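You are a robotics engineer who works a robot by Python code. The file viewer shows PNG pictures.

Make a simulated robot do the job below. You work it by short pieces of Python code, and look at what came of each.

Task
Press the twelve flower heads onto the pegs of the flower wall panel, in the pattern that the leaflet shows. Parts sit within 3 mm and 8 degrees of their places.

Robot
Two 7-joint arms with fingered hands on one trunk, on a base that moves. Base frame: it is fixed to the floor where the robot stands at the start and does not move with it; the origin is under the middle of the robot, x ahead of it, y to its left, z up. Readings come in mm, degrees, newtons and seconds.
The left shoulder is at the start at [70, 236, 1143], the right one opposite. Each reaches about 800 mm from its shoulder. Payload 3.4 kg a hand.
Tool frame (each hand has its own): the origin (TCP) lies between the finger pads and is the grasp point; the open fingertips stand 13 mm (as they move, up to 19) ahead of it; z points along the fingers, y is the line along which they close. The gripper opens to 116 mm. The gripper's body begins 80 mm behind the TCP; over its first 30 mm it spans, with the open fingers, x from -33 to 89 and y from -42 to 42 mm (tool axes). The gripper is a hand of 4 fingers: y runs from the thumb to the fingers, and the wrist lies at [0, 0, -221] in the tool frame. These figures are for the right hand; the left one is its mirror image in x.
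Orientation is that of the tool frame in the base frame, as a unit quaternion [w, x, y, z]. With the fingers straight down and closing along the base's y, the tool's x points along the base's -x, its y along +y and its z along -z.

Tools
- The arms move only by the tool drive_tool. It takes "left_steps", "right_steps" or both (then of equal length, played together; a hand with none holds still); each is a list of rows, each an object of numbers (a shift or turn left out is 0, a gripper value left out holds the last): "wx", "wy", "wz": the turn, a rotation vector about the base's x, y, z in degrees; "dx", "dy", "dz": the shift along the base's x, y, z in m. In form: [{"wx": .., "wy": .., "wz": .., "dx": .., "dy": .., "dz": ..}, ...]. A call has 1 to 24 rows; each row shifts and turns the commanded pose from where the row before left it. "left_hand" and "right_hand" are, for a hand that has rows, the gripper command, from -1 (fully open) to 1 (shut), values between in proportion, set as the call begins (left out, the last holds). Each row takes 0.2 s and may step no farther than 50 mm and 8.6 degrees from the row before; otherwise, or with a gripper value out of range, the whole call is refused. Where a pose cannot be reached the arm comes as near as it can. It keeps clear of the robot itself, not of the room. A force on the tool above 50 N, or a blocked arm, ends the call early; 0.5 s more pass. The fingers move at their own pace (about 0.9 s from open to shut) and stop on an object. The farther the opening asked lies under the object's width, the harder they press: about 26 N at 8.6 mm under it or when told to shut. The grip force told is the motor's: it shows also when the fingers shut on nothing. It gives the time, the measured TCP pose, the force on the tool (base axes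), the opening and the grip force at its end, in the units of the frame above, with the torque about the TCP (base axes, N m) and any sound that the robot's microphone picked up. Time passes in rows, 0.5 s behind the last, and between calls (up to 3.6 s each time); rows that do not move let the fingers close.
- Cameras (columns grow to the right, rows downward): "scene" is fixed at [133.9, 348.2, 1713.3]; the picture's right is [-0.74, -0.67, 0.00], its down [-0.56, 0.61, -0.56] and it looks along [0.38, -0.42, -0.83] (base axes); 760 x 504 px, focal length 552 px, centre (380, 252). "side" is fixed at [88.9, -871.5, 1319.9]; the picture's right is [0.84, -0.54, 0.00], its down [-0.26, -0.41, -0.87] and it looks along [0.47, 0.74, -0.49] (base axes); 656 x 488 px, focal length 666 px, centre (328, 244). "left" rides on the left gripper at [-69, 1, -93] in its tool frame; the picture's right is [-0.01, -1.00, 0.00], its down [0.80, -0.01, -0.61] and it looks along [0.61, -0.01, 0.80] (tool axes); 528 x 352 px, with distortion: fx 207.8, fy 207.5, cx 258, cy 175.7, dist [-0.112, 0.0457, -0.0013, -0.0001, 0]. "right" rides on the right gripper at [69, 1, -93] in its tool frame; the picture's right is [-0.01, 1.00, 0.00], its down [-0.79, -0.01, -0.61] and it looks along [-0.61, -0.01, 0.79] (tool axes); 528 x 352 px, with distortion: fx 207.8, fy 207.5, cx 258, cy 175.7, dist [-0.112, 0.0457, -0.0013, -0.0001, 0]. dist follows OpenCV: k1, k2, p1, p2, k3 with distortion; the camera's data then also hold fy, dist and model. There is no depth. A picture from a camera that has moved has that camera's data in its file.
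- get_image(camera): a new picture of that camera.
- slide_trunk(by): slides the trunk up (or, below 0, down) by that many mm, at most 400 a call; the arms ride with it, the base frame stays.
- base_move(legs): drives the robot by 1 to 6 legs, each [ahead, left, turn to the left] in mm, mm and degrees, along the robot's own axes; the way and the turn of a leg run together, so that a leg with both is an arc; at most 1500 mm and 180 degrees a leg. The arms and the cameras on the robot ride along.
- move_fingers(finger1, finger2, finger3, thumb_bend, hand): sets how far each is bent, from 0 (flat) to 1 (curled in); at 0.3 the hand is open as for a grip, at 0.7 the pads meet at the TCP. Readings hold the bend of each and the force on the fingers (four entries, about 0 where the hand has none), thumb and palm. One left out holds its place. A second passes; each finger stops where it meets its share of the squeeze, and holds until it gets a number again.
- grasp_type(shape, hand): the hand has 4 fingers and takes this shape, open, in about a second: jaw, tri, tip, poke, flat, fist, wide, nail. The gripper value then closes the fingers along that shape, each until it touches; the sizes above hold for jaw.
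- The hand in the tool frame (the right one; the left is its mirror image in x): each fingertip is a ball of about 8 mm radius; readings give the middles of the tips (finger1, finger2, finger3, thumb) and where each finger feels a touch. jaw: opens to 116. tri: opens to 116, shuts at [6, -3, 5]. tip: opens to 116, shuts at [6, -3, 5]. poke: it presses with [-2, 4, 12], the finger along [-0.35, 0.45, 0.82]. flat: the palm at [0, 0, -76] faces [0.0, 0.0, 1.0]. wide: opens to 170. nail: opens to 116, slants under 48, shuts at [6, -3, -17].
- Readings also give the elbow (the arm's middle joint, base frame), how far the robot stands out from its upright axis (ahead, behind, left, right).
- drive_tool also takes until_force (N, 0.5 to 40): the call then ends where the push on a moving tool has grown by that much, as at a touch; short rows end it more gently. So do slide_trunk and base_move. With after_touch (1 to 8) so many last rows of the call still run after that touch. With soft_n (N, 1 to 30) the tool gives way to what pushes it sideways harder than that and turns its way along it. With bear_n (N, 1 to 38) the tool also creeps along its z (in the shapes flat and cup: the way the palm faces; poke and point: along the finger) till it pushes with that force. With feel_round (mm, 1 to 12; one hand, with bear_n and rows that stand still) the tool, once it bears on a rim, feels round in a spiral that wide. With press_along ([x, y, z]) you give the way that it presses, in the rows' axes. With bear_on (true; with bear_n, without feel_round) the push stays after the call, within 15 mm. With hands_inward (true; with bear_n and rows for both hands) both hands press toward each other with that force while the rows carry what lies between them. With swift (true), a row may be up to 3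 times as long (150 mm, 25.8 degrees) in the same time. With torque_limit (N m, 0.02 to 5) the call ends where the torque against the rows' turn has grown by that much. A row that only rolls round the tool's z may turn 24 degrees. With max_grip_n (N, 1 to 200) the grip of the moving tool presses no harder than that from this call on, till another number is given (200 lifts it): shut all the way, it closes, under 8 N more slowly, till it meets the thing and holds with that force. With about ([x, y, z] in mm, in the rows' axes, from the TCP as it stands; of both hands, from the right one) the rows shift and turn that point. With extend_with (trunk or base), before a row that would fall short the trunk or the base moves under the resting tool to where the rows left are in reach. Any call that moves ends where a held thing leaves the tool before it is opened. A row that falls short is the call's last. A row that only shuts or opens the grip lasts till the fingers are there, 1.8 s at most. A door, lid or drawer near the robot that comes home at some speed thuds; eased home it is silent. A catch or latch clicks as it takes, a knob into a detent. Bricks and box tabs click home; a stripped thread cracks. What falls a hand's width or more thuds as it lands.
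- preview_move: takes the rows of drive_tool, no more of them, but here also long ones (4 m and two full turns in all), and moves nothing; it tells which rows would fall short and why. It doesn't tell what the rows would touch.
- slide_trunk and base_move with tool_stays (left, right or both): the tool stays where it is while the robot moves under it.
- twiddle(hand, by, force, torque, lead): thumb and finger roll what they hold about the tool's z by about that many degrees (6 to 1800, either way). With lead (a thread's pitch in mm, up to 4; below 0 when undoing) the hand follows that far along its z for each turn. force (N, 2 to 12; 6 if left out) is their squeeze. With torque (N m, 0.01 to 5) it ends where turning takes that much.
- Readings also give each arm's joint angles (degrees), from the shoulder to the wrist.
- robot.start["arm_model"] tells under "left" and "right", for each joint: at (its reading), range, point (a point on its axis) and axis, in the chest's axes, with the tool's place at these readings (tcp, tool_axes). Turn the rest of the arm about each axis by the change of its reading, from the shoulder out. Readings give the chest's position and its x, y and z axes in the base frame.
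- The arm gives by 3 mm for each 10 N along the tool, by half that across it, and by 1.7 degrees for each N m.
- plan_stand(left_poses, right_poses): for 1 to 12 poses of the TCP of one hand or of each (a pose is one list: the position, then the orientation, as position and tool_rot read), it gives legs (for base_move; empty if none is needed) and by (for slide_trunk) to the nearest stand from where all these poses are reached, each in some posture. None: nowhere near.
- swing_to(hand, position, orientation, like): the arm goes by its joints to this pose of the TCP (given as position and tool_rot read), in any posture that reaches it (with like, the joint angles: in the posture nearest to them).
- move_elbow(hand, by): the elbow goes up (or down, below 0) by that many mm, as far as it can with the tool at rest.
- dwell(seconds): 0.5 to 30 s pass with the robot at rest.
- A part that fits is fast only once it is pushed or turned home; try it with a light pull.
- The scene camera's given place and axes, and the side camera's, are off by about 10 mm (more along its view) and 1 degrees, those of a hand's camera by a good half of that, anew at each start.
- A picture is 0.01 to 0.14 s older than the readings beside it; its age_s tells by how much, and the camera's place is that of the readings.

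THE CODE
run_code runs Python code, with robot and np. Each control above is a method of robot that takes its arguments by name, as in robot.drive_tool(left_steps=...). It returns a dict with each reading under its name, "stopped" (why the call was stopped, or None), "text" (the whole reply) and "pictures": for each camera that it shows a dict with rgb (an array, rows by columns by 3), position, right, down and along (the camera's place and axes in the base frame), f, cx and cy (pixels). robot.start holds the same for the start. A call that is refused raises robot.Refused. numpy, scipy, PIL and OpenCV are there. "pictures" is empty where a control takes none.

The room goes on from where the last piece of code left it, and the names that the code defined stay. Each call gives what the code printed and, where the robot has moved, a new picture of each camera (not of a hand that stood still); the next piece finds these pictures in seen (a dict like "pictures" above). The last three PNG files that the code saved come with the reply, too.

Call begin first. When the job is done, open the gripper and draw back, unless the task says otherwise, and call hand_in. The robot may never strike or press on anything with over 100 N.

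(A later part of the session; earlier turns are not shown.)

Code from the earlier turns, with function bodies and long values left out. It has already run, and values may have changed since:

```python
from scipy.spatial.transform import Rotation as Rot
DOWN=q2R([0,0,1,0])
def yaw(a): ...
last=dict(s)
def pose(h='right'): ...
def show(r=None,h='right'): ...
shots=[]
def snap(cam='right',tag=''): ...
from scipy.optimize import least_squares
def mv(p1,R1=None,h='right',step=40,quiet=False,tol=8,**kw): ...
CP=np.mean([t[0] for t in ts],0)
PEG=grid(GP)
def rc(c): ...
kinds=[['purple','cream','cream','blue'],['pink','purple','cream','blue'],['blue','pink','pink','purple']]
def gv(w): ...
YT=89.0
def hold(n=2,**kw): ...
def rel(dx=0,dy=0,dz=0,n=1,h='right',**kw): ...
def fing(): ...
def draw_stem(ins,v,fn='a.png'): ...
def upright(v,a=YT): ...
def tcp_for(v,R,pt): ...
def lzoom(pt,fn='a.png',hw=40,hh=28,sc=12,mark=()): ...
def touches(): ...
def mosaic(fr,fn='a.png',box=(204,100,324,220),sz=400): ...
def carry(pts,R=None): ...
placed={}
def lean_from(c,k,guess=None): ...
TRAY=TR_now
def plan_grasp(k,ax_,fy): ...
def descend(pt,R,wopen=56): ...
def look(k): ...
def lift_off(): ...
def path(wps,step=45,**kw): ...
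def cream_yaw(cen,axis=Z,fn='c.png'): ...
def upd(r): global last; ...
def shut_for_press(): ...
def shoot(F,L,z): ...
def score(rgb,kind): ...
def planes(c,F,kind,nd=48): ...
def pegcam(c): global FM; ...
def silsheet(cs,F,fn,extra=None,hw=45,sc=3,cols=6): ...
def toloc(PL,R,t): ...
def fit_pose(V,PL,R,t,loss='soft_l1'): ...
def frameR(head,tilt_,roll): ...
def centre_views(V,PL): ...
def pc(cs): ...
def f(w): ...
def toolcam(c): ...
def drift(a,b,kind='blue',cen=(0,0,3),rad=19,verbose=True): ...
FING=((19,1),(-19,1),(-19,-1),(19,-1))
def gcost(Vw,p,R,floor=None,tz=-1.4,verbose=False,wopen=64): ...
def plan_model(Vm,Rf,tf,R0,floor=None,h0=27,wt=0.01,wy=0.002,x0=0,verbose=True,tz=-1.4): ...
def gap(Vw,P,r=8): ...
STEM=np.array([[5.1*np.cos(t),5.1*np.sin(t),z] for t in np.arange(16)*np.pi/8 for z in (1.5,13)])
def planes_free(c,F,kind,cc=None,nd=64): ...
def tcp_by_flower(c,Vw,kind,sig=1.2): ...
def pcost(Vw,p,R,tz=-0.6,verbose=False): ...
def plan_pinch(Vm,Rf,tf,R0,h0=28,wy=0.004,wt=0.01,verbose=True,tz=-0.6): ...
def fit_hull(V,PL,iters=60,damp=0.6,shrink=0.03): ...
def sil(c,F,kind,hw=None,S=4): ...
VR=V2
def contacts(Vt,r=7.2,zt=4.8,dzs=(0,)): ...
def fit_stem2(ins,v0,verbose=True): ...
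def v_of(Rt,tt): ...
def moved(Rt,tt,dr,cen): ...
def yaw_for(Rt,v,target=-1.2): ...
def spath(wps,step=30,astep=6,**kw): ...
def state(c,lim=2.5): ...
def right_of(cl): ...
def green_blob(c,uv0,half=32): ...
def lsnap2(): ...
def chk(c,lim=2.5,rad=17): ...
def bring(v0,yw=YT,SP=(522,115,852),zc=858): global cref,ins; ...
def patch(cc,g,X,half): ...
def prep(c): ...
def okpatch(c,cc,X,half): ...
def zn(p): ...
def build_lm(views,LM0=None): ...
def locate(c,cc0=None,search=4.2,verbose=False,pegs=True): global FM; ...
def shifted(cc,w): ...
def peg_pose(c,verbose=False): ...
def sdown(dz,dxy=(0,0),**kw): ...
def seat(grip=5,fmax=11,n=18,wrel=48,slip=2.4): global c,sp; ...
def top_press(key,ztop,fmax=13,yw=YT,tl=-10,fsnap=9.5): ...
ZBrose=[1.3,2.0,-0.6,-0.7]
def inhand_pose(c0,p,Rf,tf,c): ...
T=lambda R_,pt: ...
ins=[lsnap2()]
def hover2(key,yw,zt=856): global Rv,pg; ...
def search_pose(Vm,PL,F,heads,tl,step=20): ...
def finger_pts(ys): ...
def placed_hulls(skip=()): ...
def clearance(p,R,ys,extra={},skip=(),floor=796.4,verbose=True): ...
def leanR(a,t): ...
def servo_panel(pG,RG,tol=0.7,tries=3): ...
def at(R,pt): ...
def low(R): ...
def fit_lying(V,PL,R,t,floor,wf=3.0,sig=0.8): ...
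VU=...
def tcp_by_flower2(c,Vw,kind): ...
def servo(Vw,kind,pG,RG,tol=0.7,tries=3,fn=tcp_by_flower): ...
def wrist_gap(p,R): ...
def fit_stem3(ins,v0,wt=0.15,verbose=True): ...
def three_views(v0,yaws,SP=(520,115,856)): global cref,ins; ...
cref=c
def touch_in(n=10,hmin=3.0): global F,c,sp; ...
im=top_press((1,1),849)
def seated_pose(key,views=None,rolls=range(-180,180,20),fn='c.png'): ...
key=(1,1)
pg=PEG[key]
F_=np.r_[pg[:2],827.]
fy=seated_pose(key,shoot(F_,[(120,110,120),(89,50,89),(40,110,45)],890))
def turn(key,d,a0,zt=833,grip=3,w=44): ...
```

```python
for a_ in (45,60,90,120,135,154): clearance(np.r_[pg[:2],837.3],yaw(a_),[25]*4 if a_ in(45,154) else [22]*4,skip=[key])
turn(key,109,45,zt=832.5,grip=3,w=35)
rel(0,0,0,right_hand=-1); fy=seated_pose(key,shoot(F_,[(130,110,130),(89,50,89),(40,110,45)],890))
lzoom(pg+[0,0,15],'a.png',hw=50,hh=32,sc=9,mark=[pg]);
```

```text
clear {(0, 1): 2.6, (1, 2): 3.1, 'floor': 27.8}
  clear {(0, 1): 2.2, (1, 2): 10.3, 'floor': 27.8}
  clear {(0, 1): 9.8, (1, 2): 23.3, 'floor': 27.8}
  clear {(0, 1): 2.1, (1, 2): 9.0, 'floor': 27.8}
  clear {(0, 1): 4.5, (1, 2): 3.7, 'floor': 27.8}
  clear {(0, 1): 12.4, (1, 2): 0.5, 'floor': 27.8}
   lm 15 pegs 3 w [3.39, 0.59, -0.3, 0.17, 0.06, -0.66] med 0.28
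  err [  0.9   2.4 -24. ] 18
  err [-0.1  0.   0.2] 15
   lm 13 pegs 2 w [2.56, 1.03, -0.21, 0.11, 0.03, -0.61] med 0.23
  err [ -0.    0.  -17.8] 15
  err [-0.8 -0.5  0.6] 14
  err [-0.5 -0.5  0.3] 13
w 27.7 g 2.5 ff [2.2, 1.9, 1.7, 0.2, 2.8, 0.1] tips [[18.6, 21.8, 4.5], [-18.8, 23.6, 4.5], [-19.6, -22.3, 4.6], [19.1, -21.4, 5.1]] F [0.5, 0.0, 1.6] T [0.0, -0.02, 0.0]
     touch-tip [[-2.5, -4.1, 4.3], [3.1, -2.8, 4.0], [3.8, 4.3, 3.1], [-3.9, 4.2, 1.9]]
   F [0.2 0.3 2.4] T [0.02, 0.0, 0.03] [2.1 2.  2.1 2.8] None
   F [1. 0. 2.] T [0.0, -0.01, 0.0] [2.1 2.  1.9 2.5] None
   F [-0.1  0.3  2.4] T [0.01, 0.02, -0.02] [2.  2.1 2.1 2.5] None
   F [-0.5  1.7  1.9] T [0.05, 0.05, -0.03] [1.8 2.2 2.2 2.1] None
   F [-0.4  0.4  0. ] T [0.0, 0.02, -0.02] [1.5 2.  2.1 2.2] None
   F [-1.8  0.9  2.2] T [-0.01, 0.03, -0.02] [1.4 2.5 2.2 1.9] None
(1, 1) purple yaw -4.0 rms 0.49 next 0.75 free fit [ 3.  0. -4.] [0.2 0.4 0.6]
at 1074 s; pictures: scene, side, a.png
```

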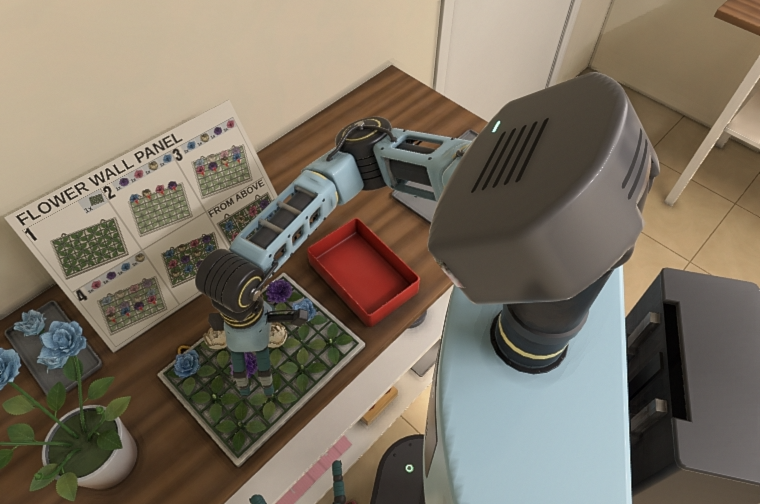

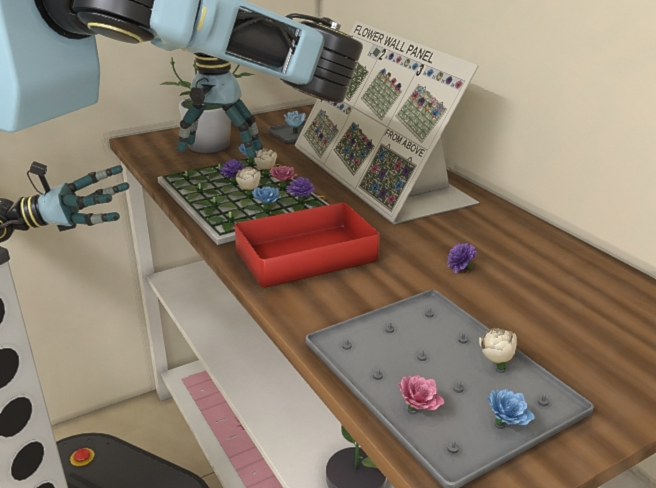

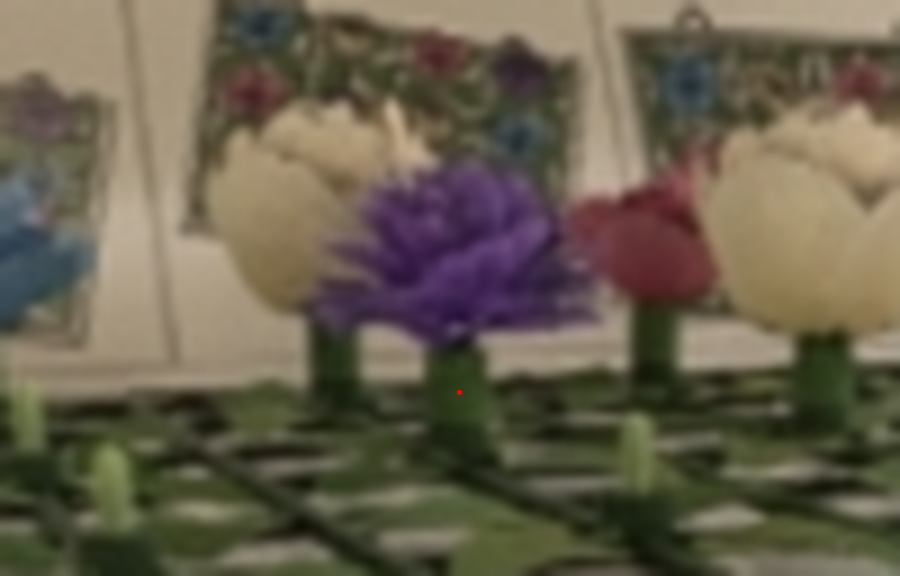

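```python
def tray_pose(k,L,z=868):
    kind=kinds[k[0]][k[1]]; Vm=VU if kind=='purple' else VR; FT=TRAY[k]+[0,0,31]
    tv=shoot(FT,L,z); PLt=[planes_free(c,FT,kind) for c in tv]; cands=[]
    for roll in (-40,-20,0,20,40):
        R=Rot.from_euler('z',roll,degrees=True); cands.append(fit_pose(Vm,PLt,R,TRAY[k]+[0,0,3.7]))
    cands.sort(key=lambda x:x[2]); print([(round(c[2],2),c[0].as_euler('xyz',degrees=True).round(0).tolist(),(c[1]-TRAY[k]).round(1).tolist()) for c in cands[:3]])
    Rf,tf=cands[0][:2]; silsheet(tv,FT,'a.png',[(Rf.apply(Vm)+tf,(255,0,0)),(Rf.apply(STEM)+tf,(255,255,255))],sc=4,cols=4); return Rf,tf
carry([[580,100,910],[600,-100,905],[560,-350,890]]); print(last['right_joint angles'],last['right_elbow'])
k=(2,2); Rf,tf=tray_pose(k,[(140,120,130),(100,140,95),(89,60,89),(60,50,60)])
ZB=ZBrose
for a_ in (75,82,89,96,104,112):
    p_,R_,cst=plan_model(VR,Rf,tf,Rf*yaw(a_),h0=28,wy=0.05,wt=0.02,tz=-0.8,verbose=False); print(a_,round(cst,1),(p_-tf).round(1),(R_*DOWN.inv()).as_euler('xyz',degrees=True).round(0)); gcost(Rf.apply(VR)+tf,p_,R_,None,-0.8,True)
```

```text
[57.8, 130.2, -96.0, 113.9, -81.7, 53.7, 10.9] [308.3, -361.1, 1288.1]
[(0.95, [15.0, 7.0, 1.0], [-0.4, 1.1, 5.0]), (0.95, [15.0, 7.0, 1.0], [-0.4, 1.1, 5.0]), (0.95, [14.0, 7.0, 1.0], [-0.4, 1.1, 5.0])]
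75 4.4 [ 5.1 -8.1 29.5] [ 12. -13.  72.]
y [ 24.   25.5 -21.  -28.5] 
 touch [[-3.8, -6.0, -1.0], [5.4, -4.3, -2.0], [5.5, 4.2, -1.9], [-4.5, 5.5, -1.1]] 
 z at 2 higher [-0.4 -1.9 -1.8  0.9] 2 lower [-2.3 -2.1 -2.  -2.3] floor gap 0 cost 4.3
82 3.4 [  4.2 -12.4  31.2] [ 13. -20.  78.]
y [ 22.3  28.9 -26.  -26.8] 
 touch [[-4.1, -5.7, -1.2], [3.2, -6.4, -0.8], [4.7, 5.1, -1.8], [-5.1, 5.0, -0.5]] 
 z at 2 higher [ 0.7  0.6 -0.4  1.4] 2 lower [-2.4 -2.5 -2.3 -2. ] floor gap 0 cost 2.2
89 2.5 [  4.7 -12.4  31.2] [ 11. -23.  86.]
y [ 22.5  28.9 -25.  -26.4] 
 touch [[-5.1, -4.9, -1.2], [3.1, -6.4, -0.8], [4.8, 5.1, -1.3], [-3.1, 6.4, -0.7]] 
 z at 2 higher [0.8 0.3 0.6 1.1] 2 lower [-2.1 -2.4 -2.2 -2.3] floor gap 0 cost 0.9
96 3.5 [  3.7 -11.7  31.3] [ 11. -23.  91.]
y [ 21.9  27.1 -24.5 -27.2] 
 touch [[-4.9, -5.1, -1.1], [2.3, -6.7, -0.9], [5.0, 5.0, -1.3], [-3.2, 6.4, -0.5]] 
 z at 2 higher [0.9 0.2 0.3 1.3] 2 lower [-2.1 -2.5 -2.1 -2.1] floor gap 0 cost 1.3
104 3.8 [ 2.6 -7.8 31.9] [  8. -22. 105.]
y [ 24.3  22.5 -21.2 -27.2] 
 touch [[-4.8, -5.2, -0.7], [2.9, -6.3, -1.8], [4.8, 5.2, -0.9], [-2.5, 6.6, -1.3]] 
 z at 2 higher [ 1.3 -0.4  1.   0.7] 2 lower [-2.1 -2.8 -2.1 -2.9] floor gap 0 cost 2.2
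112 2.8 [  6.2 -11.5  29.3] [  1. -23. 115.]
y [ 18.6  25.6 -23.1 -21.3] 
 touch [[-5.3, -4.8, -0.8], [2.5, -6.6, -1.3], [3.2, 6.3, -1.0], [-3.6, 6.1, -0.9]] 
 z at 2 higher [ 0.5 -0.5  0.9  1.1] 2 lower [-2.1 -2.5 -2.6 -2.1] floor gap 0 cost 1.6
at 1088 s; pictures: scene, right, side, a.png
```

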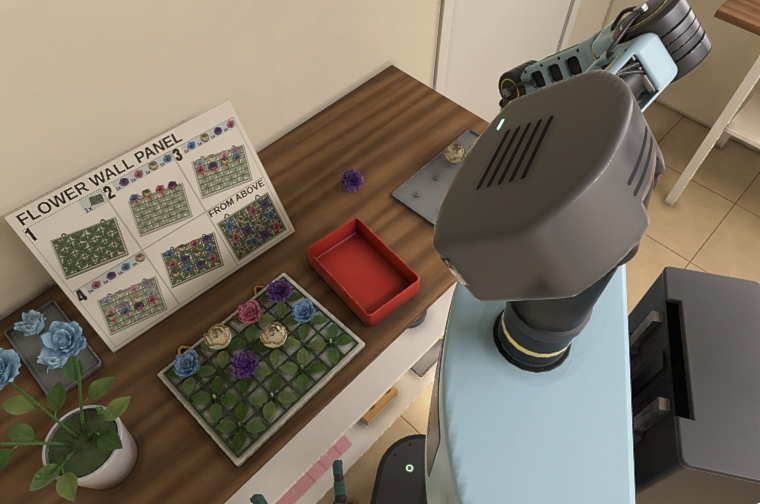

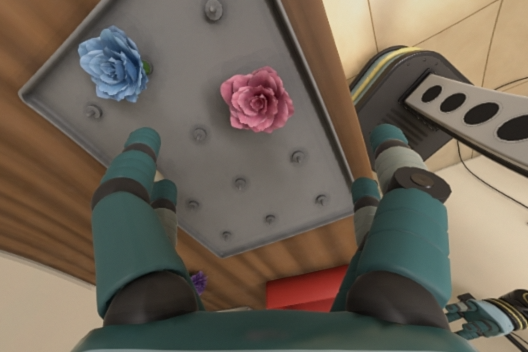

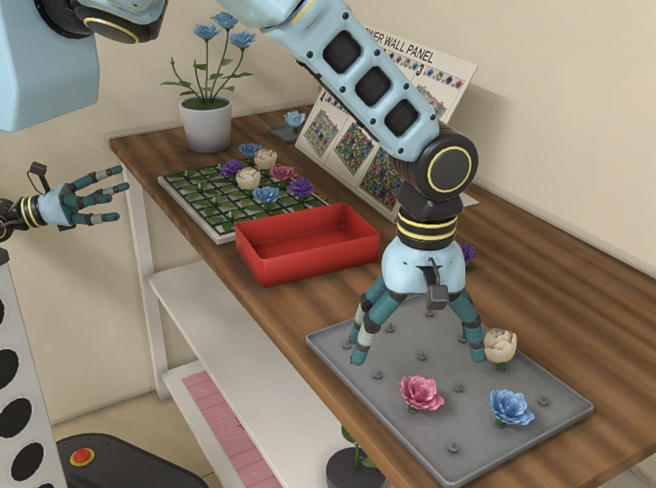

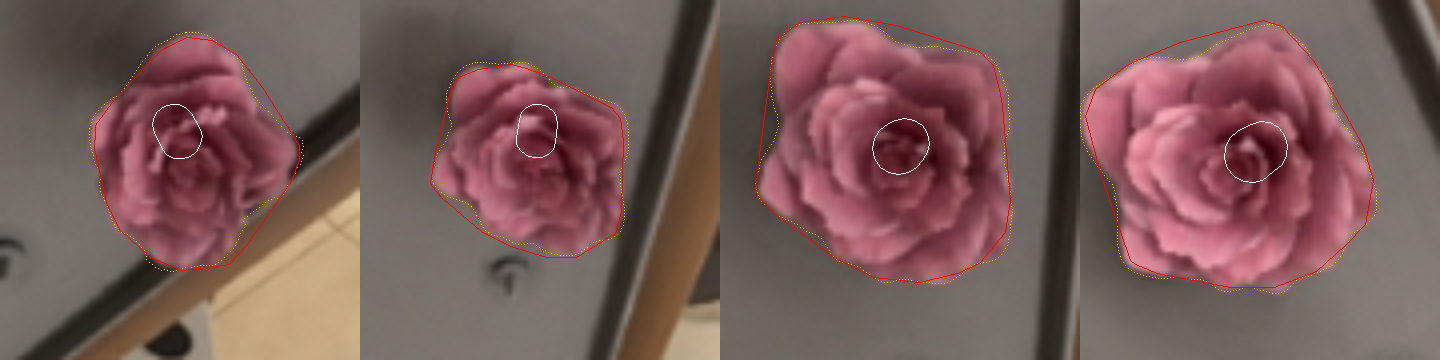

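```python
def fit_pin(V,PL,R,t0,sig=(0.7,0.7,0.7)):
    n=len(PL)
    def f(w):
        Vw_=(Rot.from_rotvec(w[:3]/25)*R).apply(V)+t0+w[3:6]
        return np.concatenate([(N@(Vw_+w[7+3*i:10+3*i]).T).max(1)+w[6]-d for i,(N,d) in enumerate(PL)]+[w[7:]/0.6*1.5,w[3:6]/np.array(sig)*1.5])
    r=least_squares(f,np.zeros(7+3*n),loss='soft_l1',f_scale=0.8); R1=Rot.from_rotvec(r.x[:3]/25)*R
    print('rms',np.std(r.fun[:-3*n-3]).round(2),'infl',r.x[6].round(2),R1.as_euler('xyz',degrees=True).round(1),r.x[3:6].round(1)); return R1,t0+r.x[3:6],r.x[6]
tv=[s for s in shots if s['cam']=='right'][-4:]; PLt=[planes_free(c,TRAY[k]+[0,0,31],'pink') for c in tv]
Rf,tf,INF=fit_pin(VR,PLt,Rf,TRAY[k]+[0,0,3.7])
def tcp_by_flower(c,Vw,kind,sig=0.8):
    cc=rc(c); N,d=planes_free(c,Vw.mean(0),kind,cc); h=(N@Vw.T).max(1)
    r=least_squares(lambda w:np.r_[(h+w[3]-d-N@w[:3]),w[:3]/sig*1.5,w[3]/1.0],np.zeros(4),loss='soft_l1',f_scale=0.6)
    p=(c['tp']+c['position']-c['tR'].apply(CP))/2; d_=dict(cc); d_['position']=cc['position']+r.x[:3]; c['cc']=d_
    return p+r.x[:3],r.x,float(np.std(r.fun[:-4]))
pG,RG,cst=plan_model(VR,Rf,tf,Rf*yaw(90),h0=28,wy=0.05,wt=0.02,tz=-0.7)
Vw=Rf.apply(VR)+tf; ax=RG.apply([0,0,1.]); print((RG.apply([[x,s*37,4.8] for x,s in FING])+pG).round(0))
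path([(pG-ax*45+[0,0,5],RG),(pG-ax*28,RG)],step=20,right_hand=gv(58),max_grip_n=1.5); hold(1)
c0,p=servo(Vw,'pink',pG,RG,tries=2,fn=tcp_by_flower); pcur=p.copy()
hold(1,right_hand=1,max_grip_n=1.5); fing(); touches(); hold(2); fing(); touches(); cg=snap()
CEN=np.array([0,0,3.]); drift(c0,cg,cen=CEN); mosaic([c0,cg],sz=500)
```

```text
rms 0.46 infl 0.73 [11.6  7.2  0.8] [-0.4  0.2 -0. ]
y [ 22.3  28.5 -25.3 -27. ] 
 touch [[-5.1, -4.9, -1.1], [3.3, -6.3, -0.8], [4.9, 5.1, -1.2], [-3.0, 6.5, -0.5]] 
 z at 2 higher [0.9 0.3 0.6 1.3] 2 lower [-2.1 -2.4 -2.2 -2.1] floor gap 0 cost 1.2
 w [ 1.2  1.  -1.2 -1.5 -4.1  0.9] stem in tool [ 0.8 -1.5 34. ] [ 0.1 -0.1  1. ]
[[ 444. -472.  816.]
 [ 446. -437.  828.]
 [ 519. -437.  815.]
 [ 517. -472.  802.]]
  err [ -3.7   9.9 -23.8] corr [ 1.  -0.1 -0.6  0.7] fit 0.32 rot [ 0.1  0.3 -0.1]
  err [-1.1  0.1 -1. ] corr [0.5 0.2 0.2 0.6] fit 0.36 rot [ 0.1  0.3 -0.1]
  err [-0.1 -0.8  0.2] corr [0.4 0.4 0.7 0.6] fit 0.35 rot [ 0.1  0.3 -0.1]
w 34.8 g 1.3 ff [1.3, 0.8, 1.6, 0.0, 0.6, 0.0] tips [[18.8, 21.6, 5.0], [-19.4, 28.4, 5.9], [-18.3, -25.3, 5.1], [19.1, -28.6, 5.9]] F [-0.6, -1.1, -0.9] T [-0.02, 0.03, 0.0]
     touch-tip [[-4.8, -4.4, -0.4], [2.4, -6.7, -1.7], [4.5, 5.5, -0.2], [-3.3, 7.8, -2.2]]
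w 34.0 g 1.5 ff [1.4, 1.9, 2.0, 0.0, 1.2, 0.1] tips [[18.8, 21.6, 5.0], [-18.4, 26.9, 6.0], [-18.7, -24.9, 4.0], [18.9, -27.1, 4.9]] F [0.3, 0.2, -0.4] T [-0.02, 0.03, 0.01]
     touch-tip [[-6.0, -3.7, -0.3], [0.7, -5.6, -1.7], [5.3, 5.6, 1.2], [-3.0, 6.5, -2.6]]
  drift mm [-0.2 -0.6 -0.2] deg [-1.4 -0.3  3. ] res 0.1
at 1095 s; pictures: scene, right, side, a.png
```

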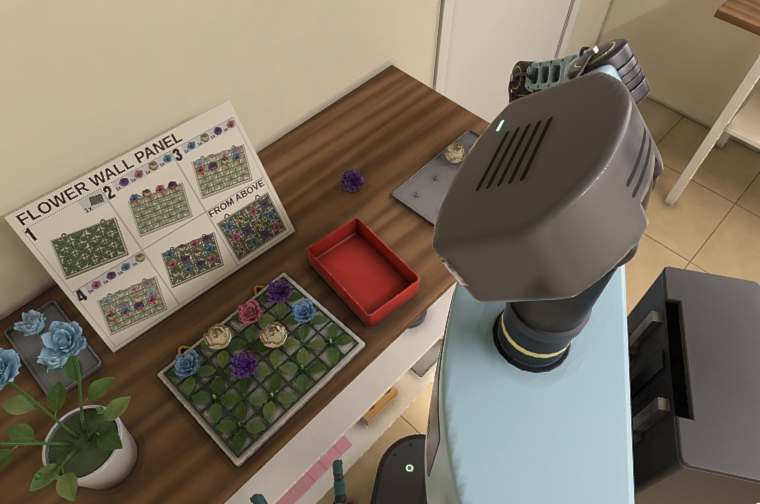

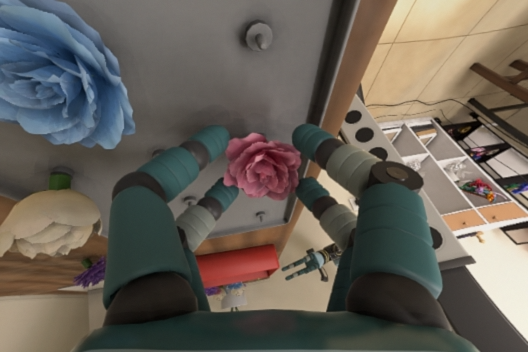

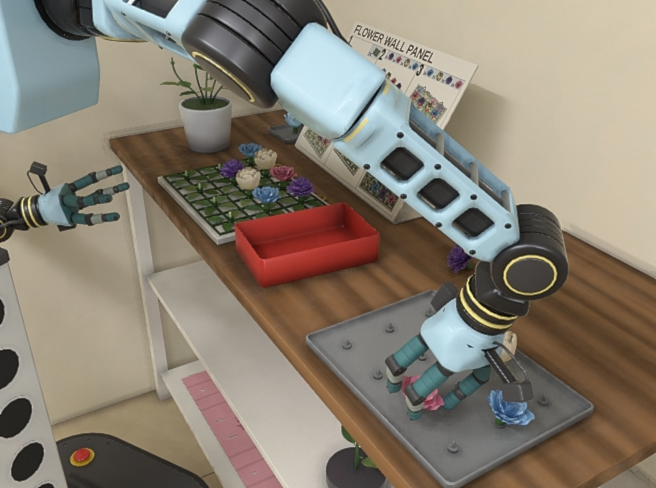

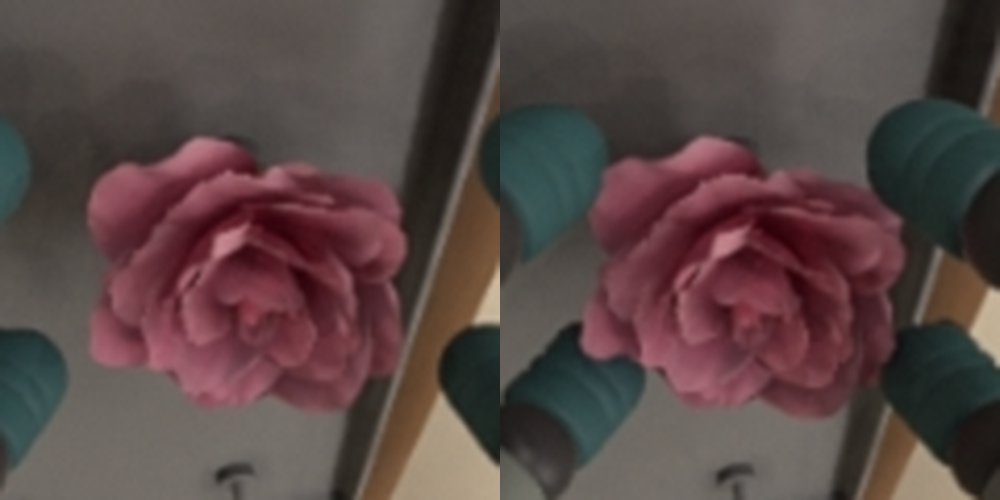

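```python
def bring(v0,zc=858):
    p,R=pose(); up_=lambda a_:upright(v0,a_); T=lambda R_,pt:(tcp_for(v0,R_,pt),R_)
    spath([([p[0]+4,p[1]+2,p[2]+14],R),T(up_(YT),[max(p[0],550),p[1]+30,845])],step=25); chk(snap())
    spath([T(up_(YT+15),[590,-230,zc]),T(up_(YT+45),[570,-50,zc]),T(up_(YT+70),[525,90,zc])],step=35)
lift_off(); c=snap(); chk(c)
Rt,tt=inhand_pose(c0,pcur,Rf,tf,c); v0=v_of(Rt,tt); ya=yaw_for(Rt,v0,-1.7); print(v0,ya)
bring(v0); three_views(v0,(172,38,ya))
Rt,tt=inhand_pose(c0,pcur,Rf,tf,cref); v0=v_of(Rt,tt); v=fit_stem3(ins,v0); draw_stem(ins,v,'a.png'); ya=yaw_for(Rt,v,-1.7); print(ya)
pg=PEG[1,0]; R_=upright(v,ya); p_=tcp_for(v,R_,[pg[0],pg[1],803]); clearance(p_,R_,[33]*4,skip=[(1,0)]); print(wrist_gap(p_+[0,0,50],R_),wrist_gap(p_,R_))
```

```text
drift mm [-0.  -0.   0.1] deg [0.2 0.2 0.1] res 0.04
   ff [1.3 1.9 2.  1.1]     touch-tip [[-5.4, -3.9, 0.3], [1.5, -5.9, -1.9], [5.6, 5.8, 0.0], [-2.9, 6.0, -1.6]]
[ 1.  -1.4 32.   8.2 -1.8] 89.34792485835968
  drift mm [ 0. -0.  0.] deg [0.1 0.4 0.4] res 0.06
   ff [1.4 1.8 2.  1.2]     touch-tip [[-5.9, -3.6, 0.9], [1.3, -5.7, -1.9], [4.3, 4.4, 0.4], [-2.7, 6.5, -2.3]]
   lm 12 pegs 1 w [2.45, -0.06, -0.3, -0.0, -0.19, -0.5] med 0.17
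  drift mm [-0.2 -0.2  0.3] deg [-0.7  0.6  1.4] res 0.14
   ff [1.5 1.6 2.2 1.3]     touch-tip [[-5.3, -3.1, -1.2], [1.2, -6.3, -1.7], [4.9, 3.7, 2.1], [-2.9, 5.7, -2.4]]
   lm 12 pegs 2 w [2.18, 1.93, 0.12, 0.09, 0.0, -0.52] med 0.19
  drift mm [-0.2 -0.2  0.4] deg [-1.9  0.5  2. ] res 0.21
   ff [1.3 1.5 2.1 1.2]     touch-tip [[-5.8, -3.8, -1.1], [1.1, -6.6, -2.4], [4.0, 3.8, 0.8], [-2.3, 5.3, -1.1]]
   lm 5 pegs 2 w [2.19, 1.03, -0.03, 0.08, -0.01, -0.61] med 0.16
  drift mm [-0.1 -0.3  0.2] deg [-0.5  0.9  2.3] res 0.14
   ff [1.3 1.5 2.1 1.1]     touch-tip [[-5.7, -4.6, -1.6], [1.1, -7.1, -1.0], [4.3, 4.1, 1.8], [-2.2, 5.4, -1.0]]
stem [0.12, -1.46, 31.8, 8.98, -1.81] model [1.4, -0.8, 32.2, 9.2, 0.1] r 4.86 n [42, 42, 42] off [-0.0, -0.0, 0.6, -0.0, 0.0, -0.2, 0.0, 0.0, -0.2, -0.0, -0.0]
91.41113425495539
  clear {(0, 1): 18.5, (0, 0): 5.4, (1, 1): 21.1, 'floor': 21.0}
186.0 171.0
at 1111 s; pictures: scene, right, side, a.png
```

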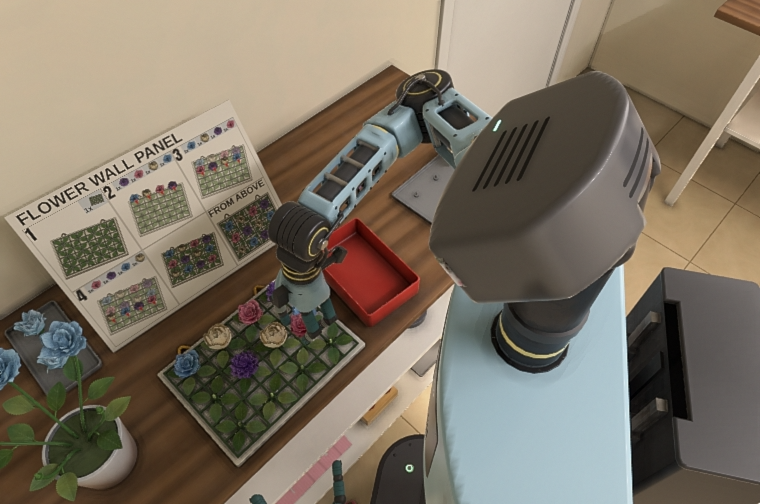

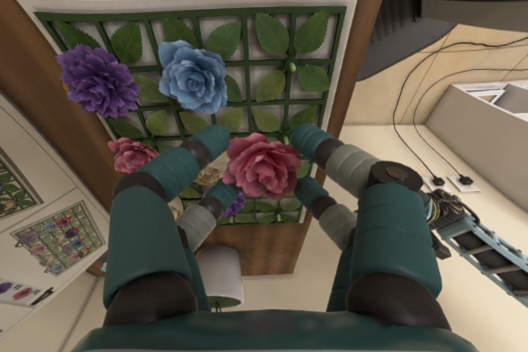

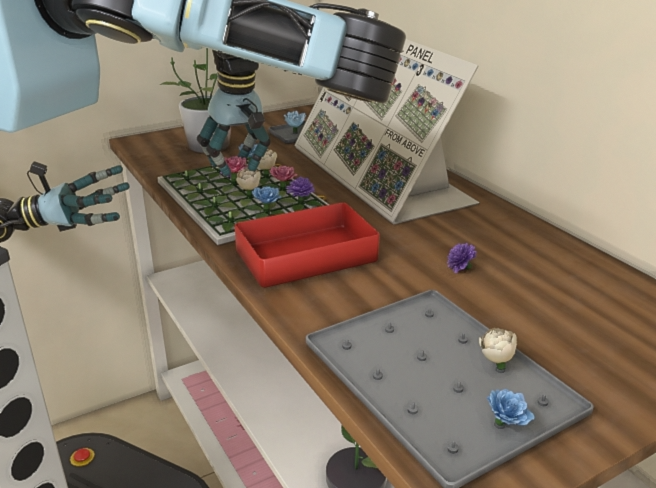

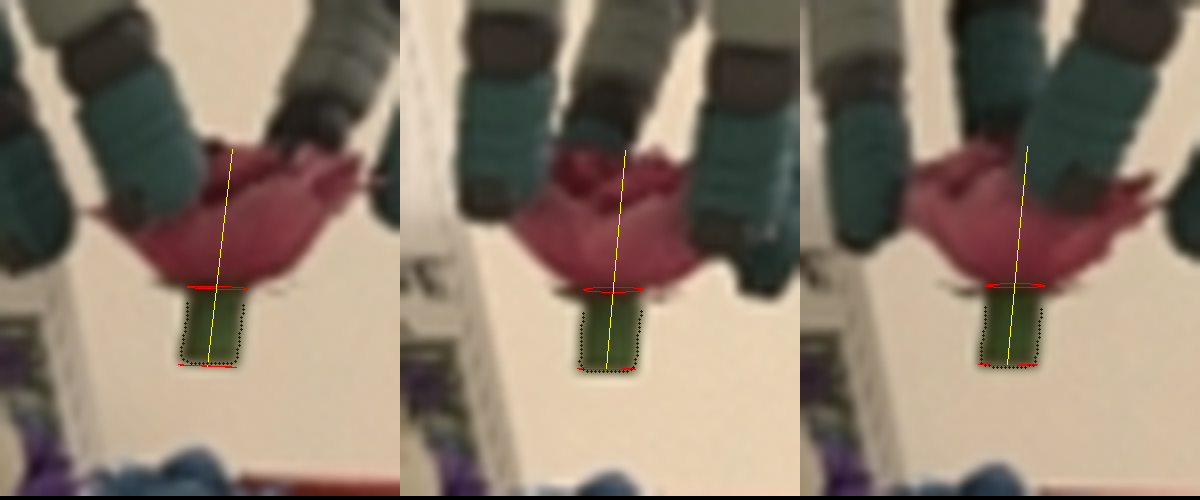

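```python
R1=upright(v,ya); spath([(tcp_for(v,R1,[510,170,860]),R1),(tcp_for(v,R1,[520,270,855]),R1)])
c,sp=hover2((1,0),ya,850); print(last['right_joint angles'])
lzoom(pg+[0,0,8],'b.png',hw=20,hh=20,sc=18,mark=[pg,sp]); chk(c); cref=c; touch_in();
```

```text
lm 7 pegs 2 w [3.67, -1.26, -0.04, 0.45, 0.06, -0.81] med 0.16
hover [-0.   0.4 12. ]
      [-0.8  0.  11.1]
      [-0.5  0.3  9.3]
  drift mm [ 0.  -0.1 -0.1] deg [-0.6  0.1  0.1] res 0.05
[63.3, 23.6, -80.7, 87.0, -112.6, 77.8, 90.4]
  drift mm [-0.  -0.4  0.1] deg [-1.3  1.3  2.5] res 0.21
   ff [1.2 1.5 2.1 1.1]     touch-tip [[-6.3, -4.8, -0.9], [1.5, -6.7, -0.9], [4.1, 3.8, 1.5], [-3.6, 4.8, -1.1]]
stem [-0.8  0.7  7.9] F [ 0.1  0.4 -0.1] ff [1.3 1.5 2.  1.1] drift [-0.  0.  0.] [-0.  0.  0.]
stem [-0.4  0.   7.4] F [ 0.3  0.2 -0.1] ff [1.2 1.5 2.  1. ] drift [-0.1 -0.   0.1] [ 0. -0.  0.]
stem [0.2 1.1 5.8] F [-0.1 -0.1 -0.1] ff [1.2 1.4 1.8 1.2] drift [ 0.3  0.1 -0.7] [0. 2. 0.]
stem [0.2 0.8 4.4] F [0.4 0.2 0.4] ff [1.1 1.5 2.3 1.1] drift [ 0.2 -0.  -0.8] [0. 1. 0.]
stem [0.4 0.5 3.3] F [-0.4  0.6  1.7] ff [0.9 1.6 2.4 1. ] drift [-0.   0.  -0.7] [-0.  1.  0.]
at 1121 s; pictures: scene, right, side, b.png, a.png
```

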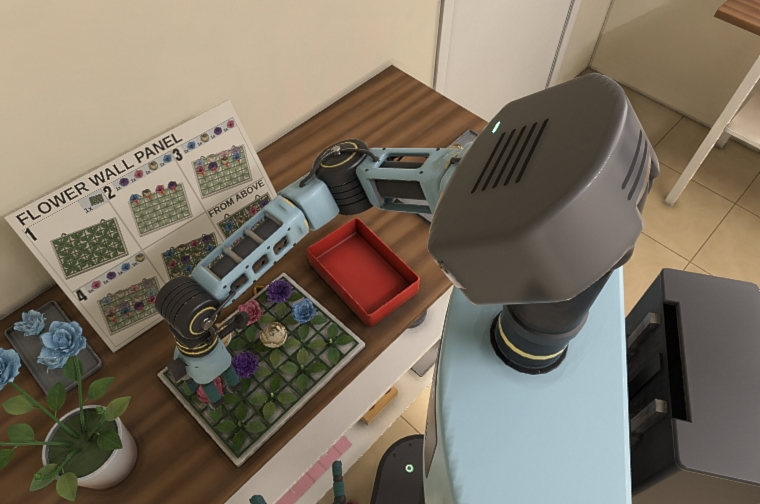

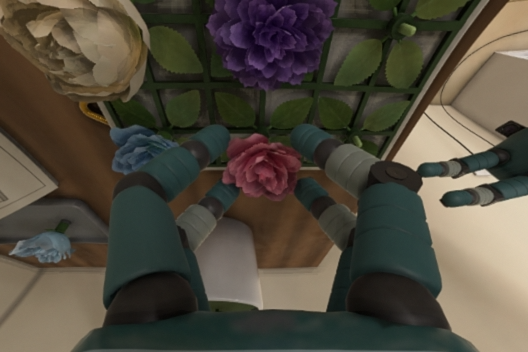

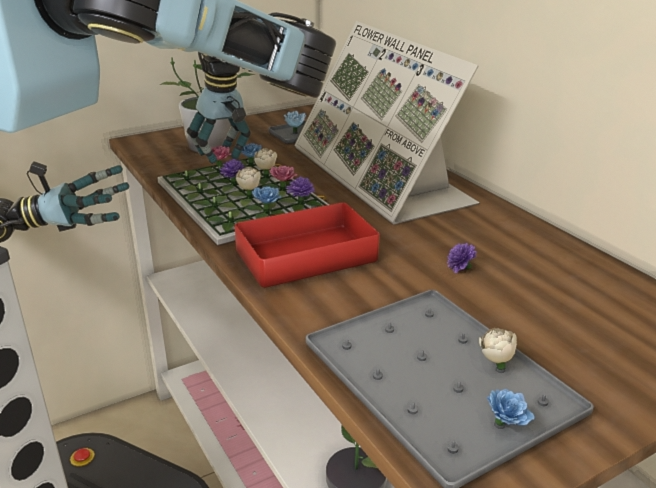

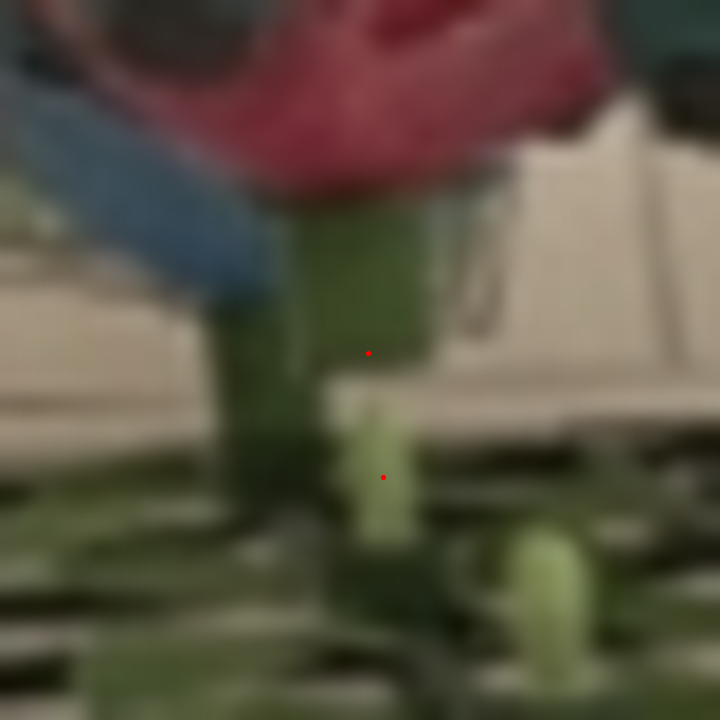

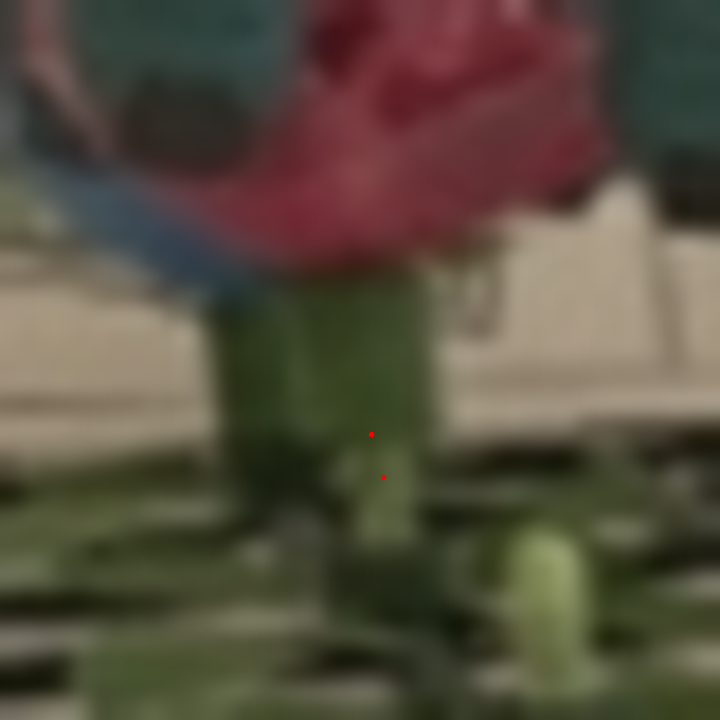

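```python
seat(3.5,fmax=8,n=6,wrel=50,slip=2.2)
assert pose()[0][2]>880
placed[(1,0)]='pink'
```

```text
stem [0.7 1.  1.7] F [0.5 0.8 2. ] ff [2.2 3.7 4.4 2.5] drift [-0.1  0.5 -1.6] [0. 1. 1.]
stem [0.4 1.  1.2] F [1.  0.5 2.9] ff [2.  3.4 4.2 1.6] drift [-0.1  0.4 -1.8] [1. 1. 1.]
stem [0.4 1.2 0.8] F [1.1 0.6 3.2] ff [1.8 3.4 4.2 1.6] drift [-0.1  0.4 -1.9] [1. 2. 1.]
stem [ 0.5  2.  -0.5] F [1.  0.7 3.5] ff [1.6 3.4 4.6 1.3] drift [ 0.   0.3 -2.4] [1. 3. 1.]
     touch-tip [[-6.6, -2.8, -1.9], [2.0, -5.7, -2.1], [5.1, 3.9, 0.9], [-3.9, 3.9, -2.6]]
released no snap
at 1129 s; pictures: scene, right, side, a.png
```

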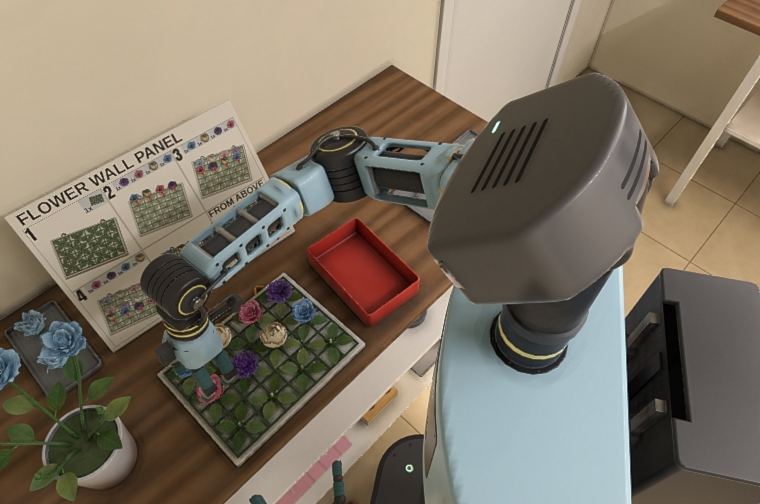

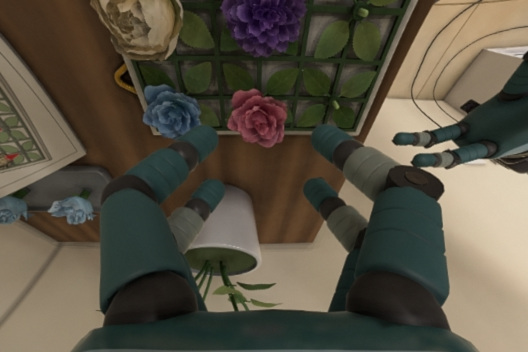

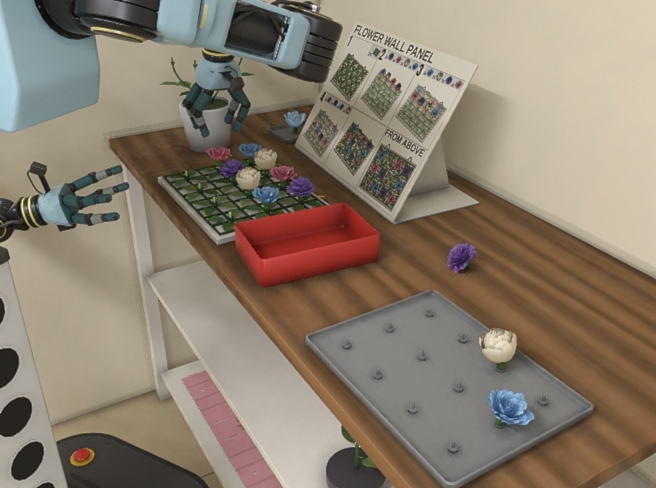

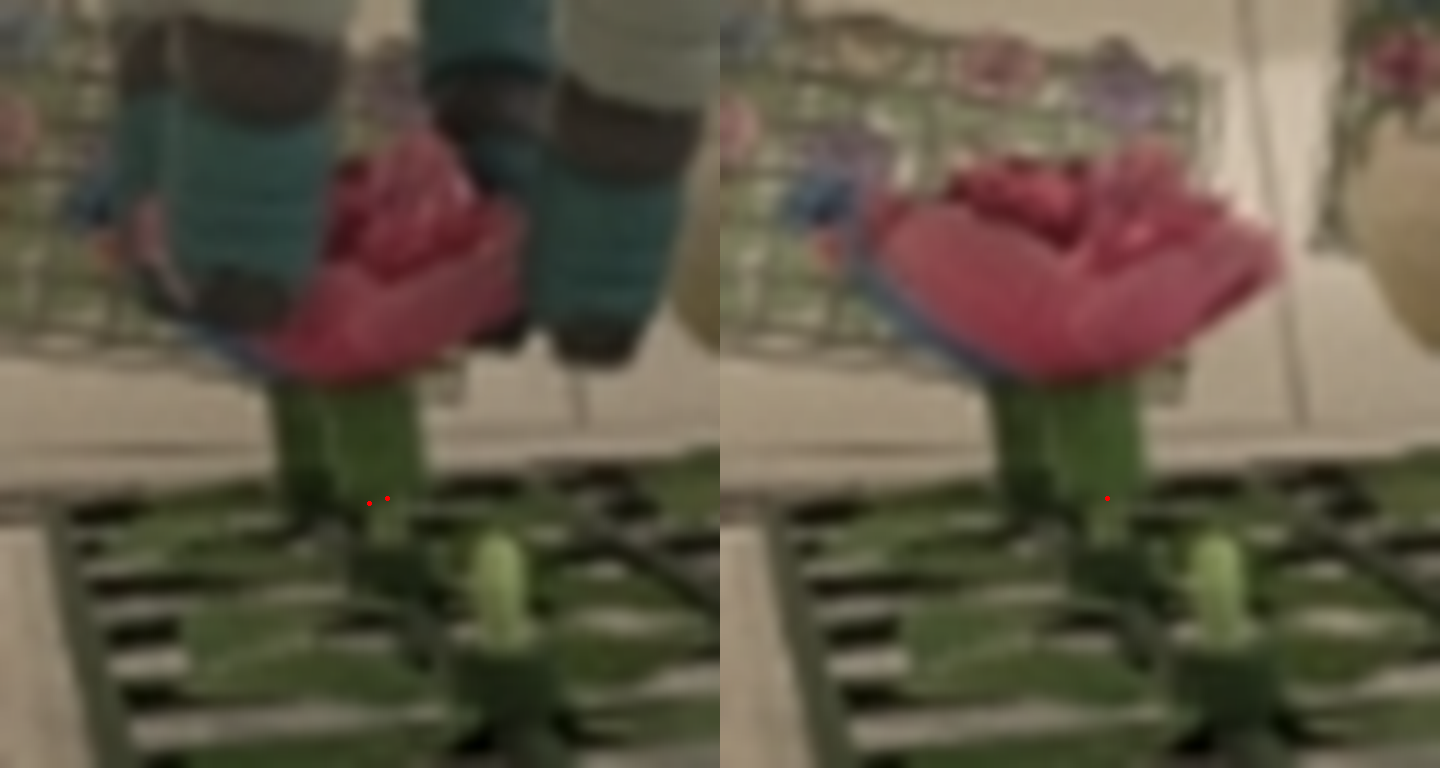

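```python
shut_for_press(); im=top_press((1,0),845.5); im.save('b.png'); show()
lzoom(PEG[1,0]+[0,-50,15],'a.png',hw=75,hh=32,sc=8);
```

```text
>>> heard: snap at 1141.3
press (pad bottom z, N) [(848.1, 0.1), (845.8, -0.2), (845.2, 0.3), (843.8, 0.7), (841.8, 2.4), (841.6, 4.0), (842.8, 5.2), (841.4, 7.0), (839.9, 7.2), (837.0, 6.8), (836.4, 8.3), (836.6, 10.7)] side [ 0.7 -1.1] off [ 1.5 -0.6] SNAP
right t 1144.1 p [574.3 306.1 886.3] rot [ 7.8 -7.6 88.9] F [0.3, -0.8, -0.5] T [0.0, 0.0, -0.01] w 0.0 g 14.9 stop None
at 1144 s; pictures: scene, right, side, b.png, a.png
```

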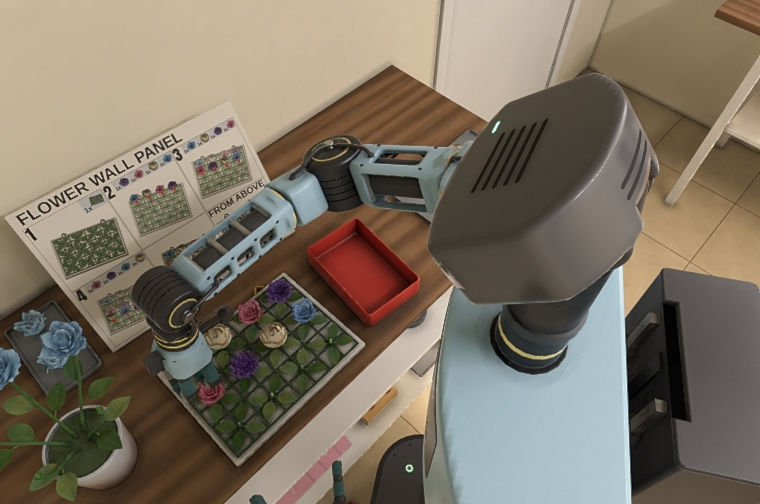

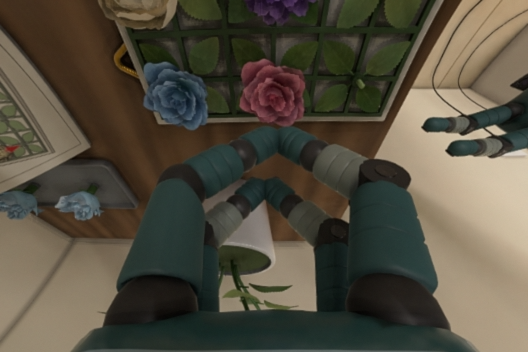

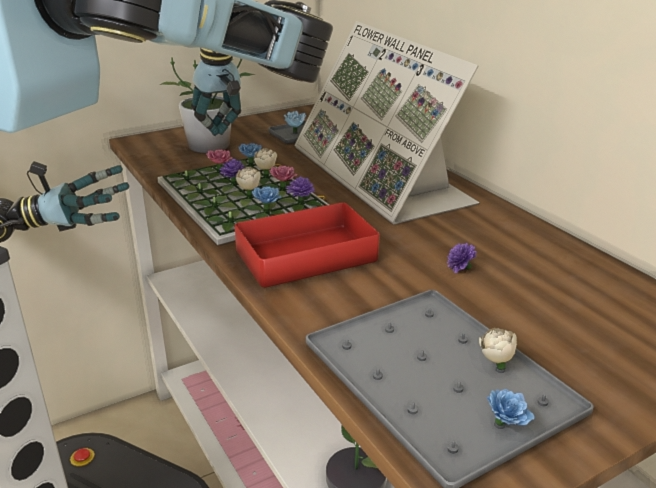

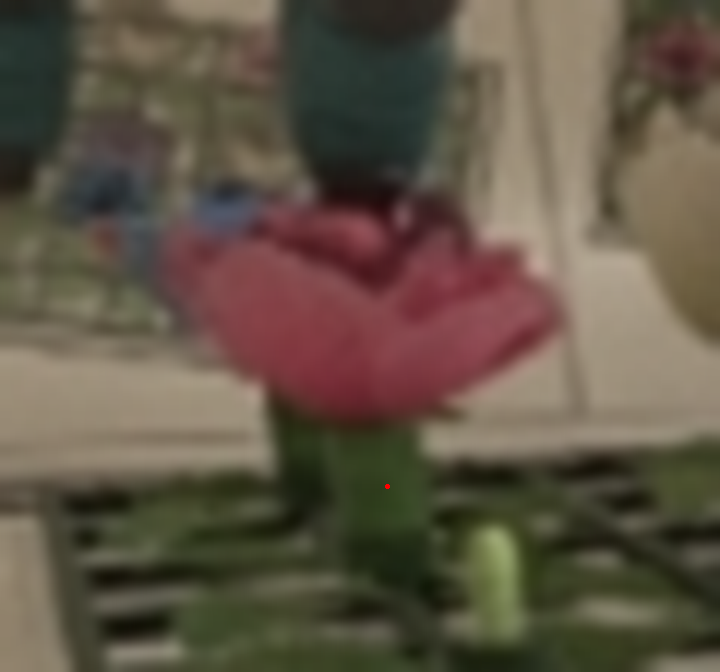

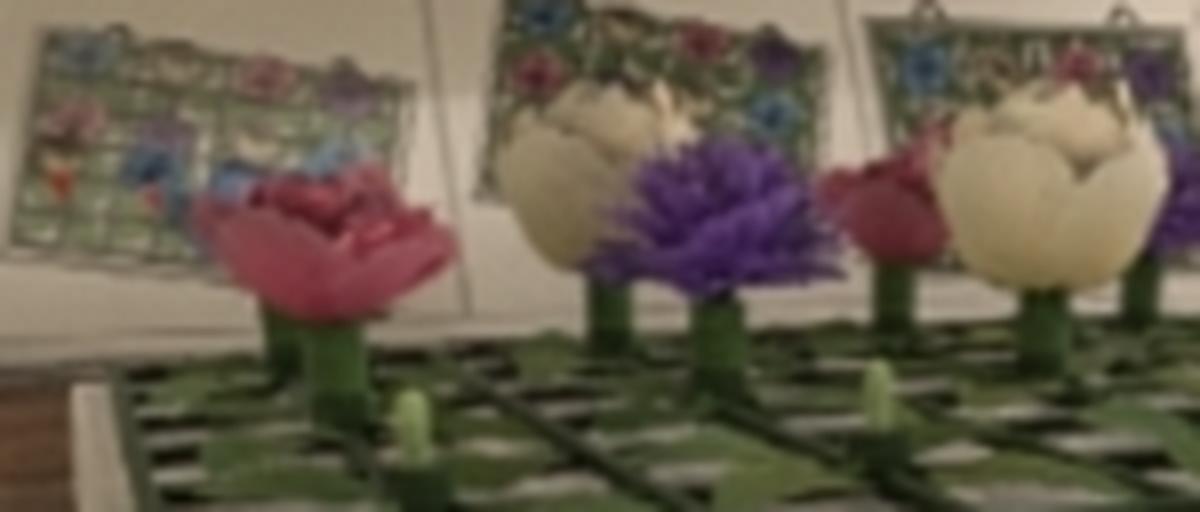

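```python
carry([[570,200,915],[600,-100,910],[610,-350,900]])
k=(0,2); ax_,fy=look(k); fy=cream_yaw(TRAY[k]+ax_*35)
pt,Rg,a=plan_grasp(k,ax_,fy); mv([pt[0],pt[1],880],yaw(YT),quiet=True); hold(1); r1=lean_from(snap(),k); print(np.degrees(np.arctan(r1[0][:2]/r1[0][2])),r1[1])
assert np.degrees(np.arccos(ax_@r1[0]))<6 and abs(fy)<25
ax2=(ax_+r1[0]); ax2/=np.linalg.norm(ax2); pt,Rg,a=plan_grasp(k,ax2,fy); pt=pt+a*0.8
fr=[descend(pt,Rg)]
hold(1,right_hand=1,max_grip_n=1.5); fing(); touches(); hold(2); fing(); touches(); fr.append(snap()); mosaic(fr,sz=500); drift(fr[0],fr[1],cen=(0,0,3),rad=15)
```

```text
lean [-3.4 13.3] req 22.0
  yaw (59.0, 0.713, array([59.]))
  cream yaw (-3.0, 0.807, array([-3.]))
[-2.3 13.4] 22.297125020543906
grasp err [ 0.1 -0.9 -1.7]
w 28.4 g 1.4 ff [1.1, 1.5, 2.0, 0.0, 0.7, 0.0] tips [[18.4, 25.0, 4.6], [-18.5, 21.0, 5.8], [-19.3, -24.3, 5.2], [18.5, -19.6, 4.1]] F [0.1, 0.9, 0.1] T [0.0, 0.0, -0.03]
     touch-tip [[-5.6, -3.9, -0.4], [3.1, -6.9, -1.8], [3.9, 5.4, -1.4], [-4.8, 4.4, -0.8]]
w 27.5 g 1.1 ff [1.2, 1.5, 2.0, 0.1, 0.8, 0.0] tips [[18.4, 25.0, 4.6], [-18.5, 21.0, 5.8], [-19.3, -24.3, 5.2], [18.5, -19.6, 4.1]] F [-0.1, -0.9, -1.6] T [0.02, -0.03, -0.05]
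     touch-tip [[-5.2, -4.3, -0.6], [3.2, -6.2, -1.9], [4.4, 5.6, -1.1], [-4.1, 4.6, 0.6]]
  drift mm [-0.6 -0.7 -0. ] deg [-1.6  0.3 -0.1] res 0.07
at 1161 s; pictures: scene, right, side, c.png, a.png
```

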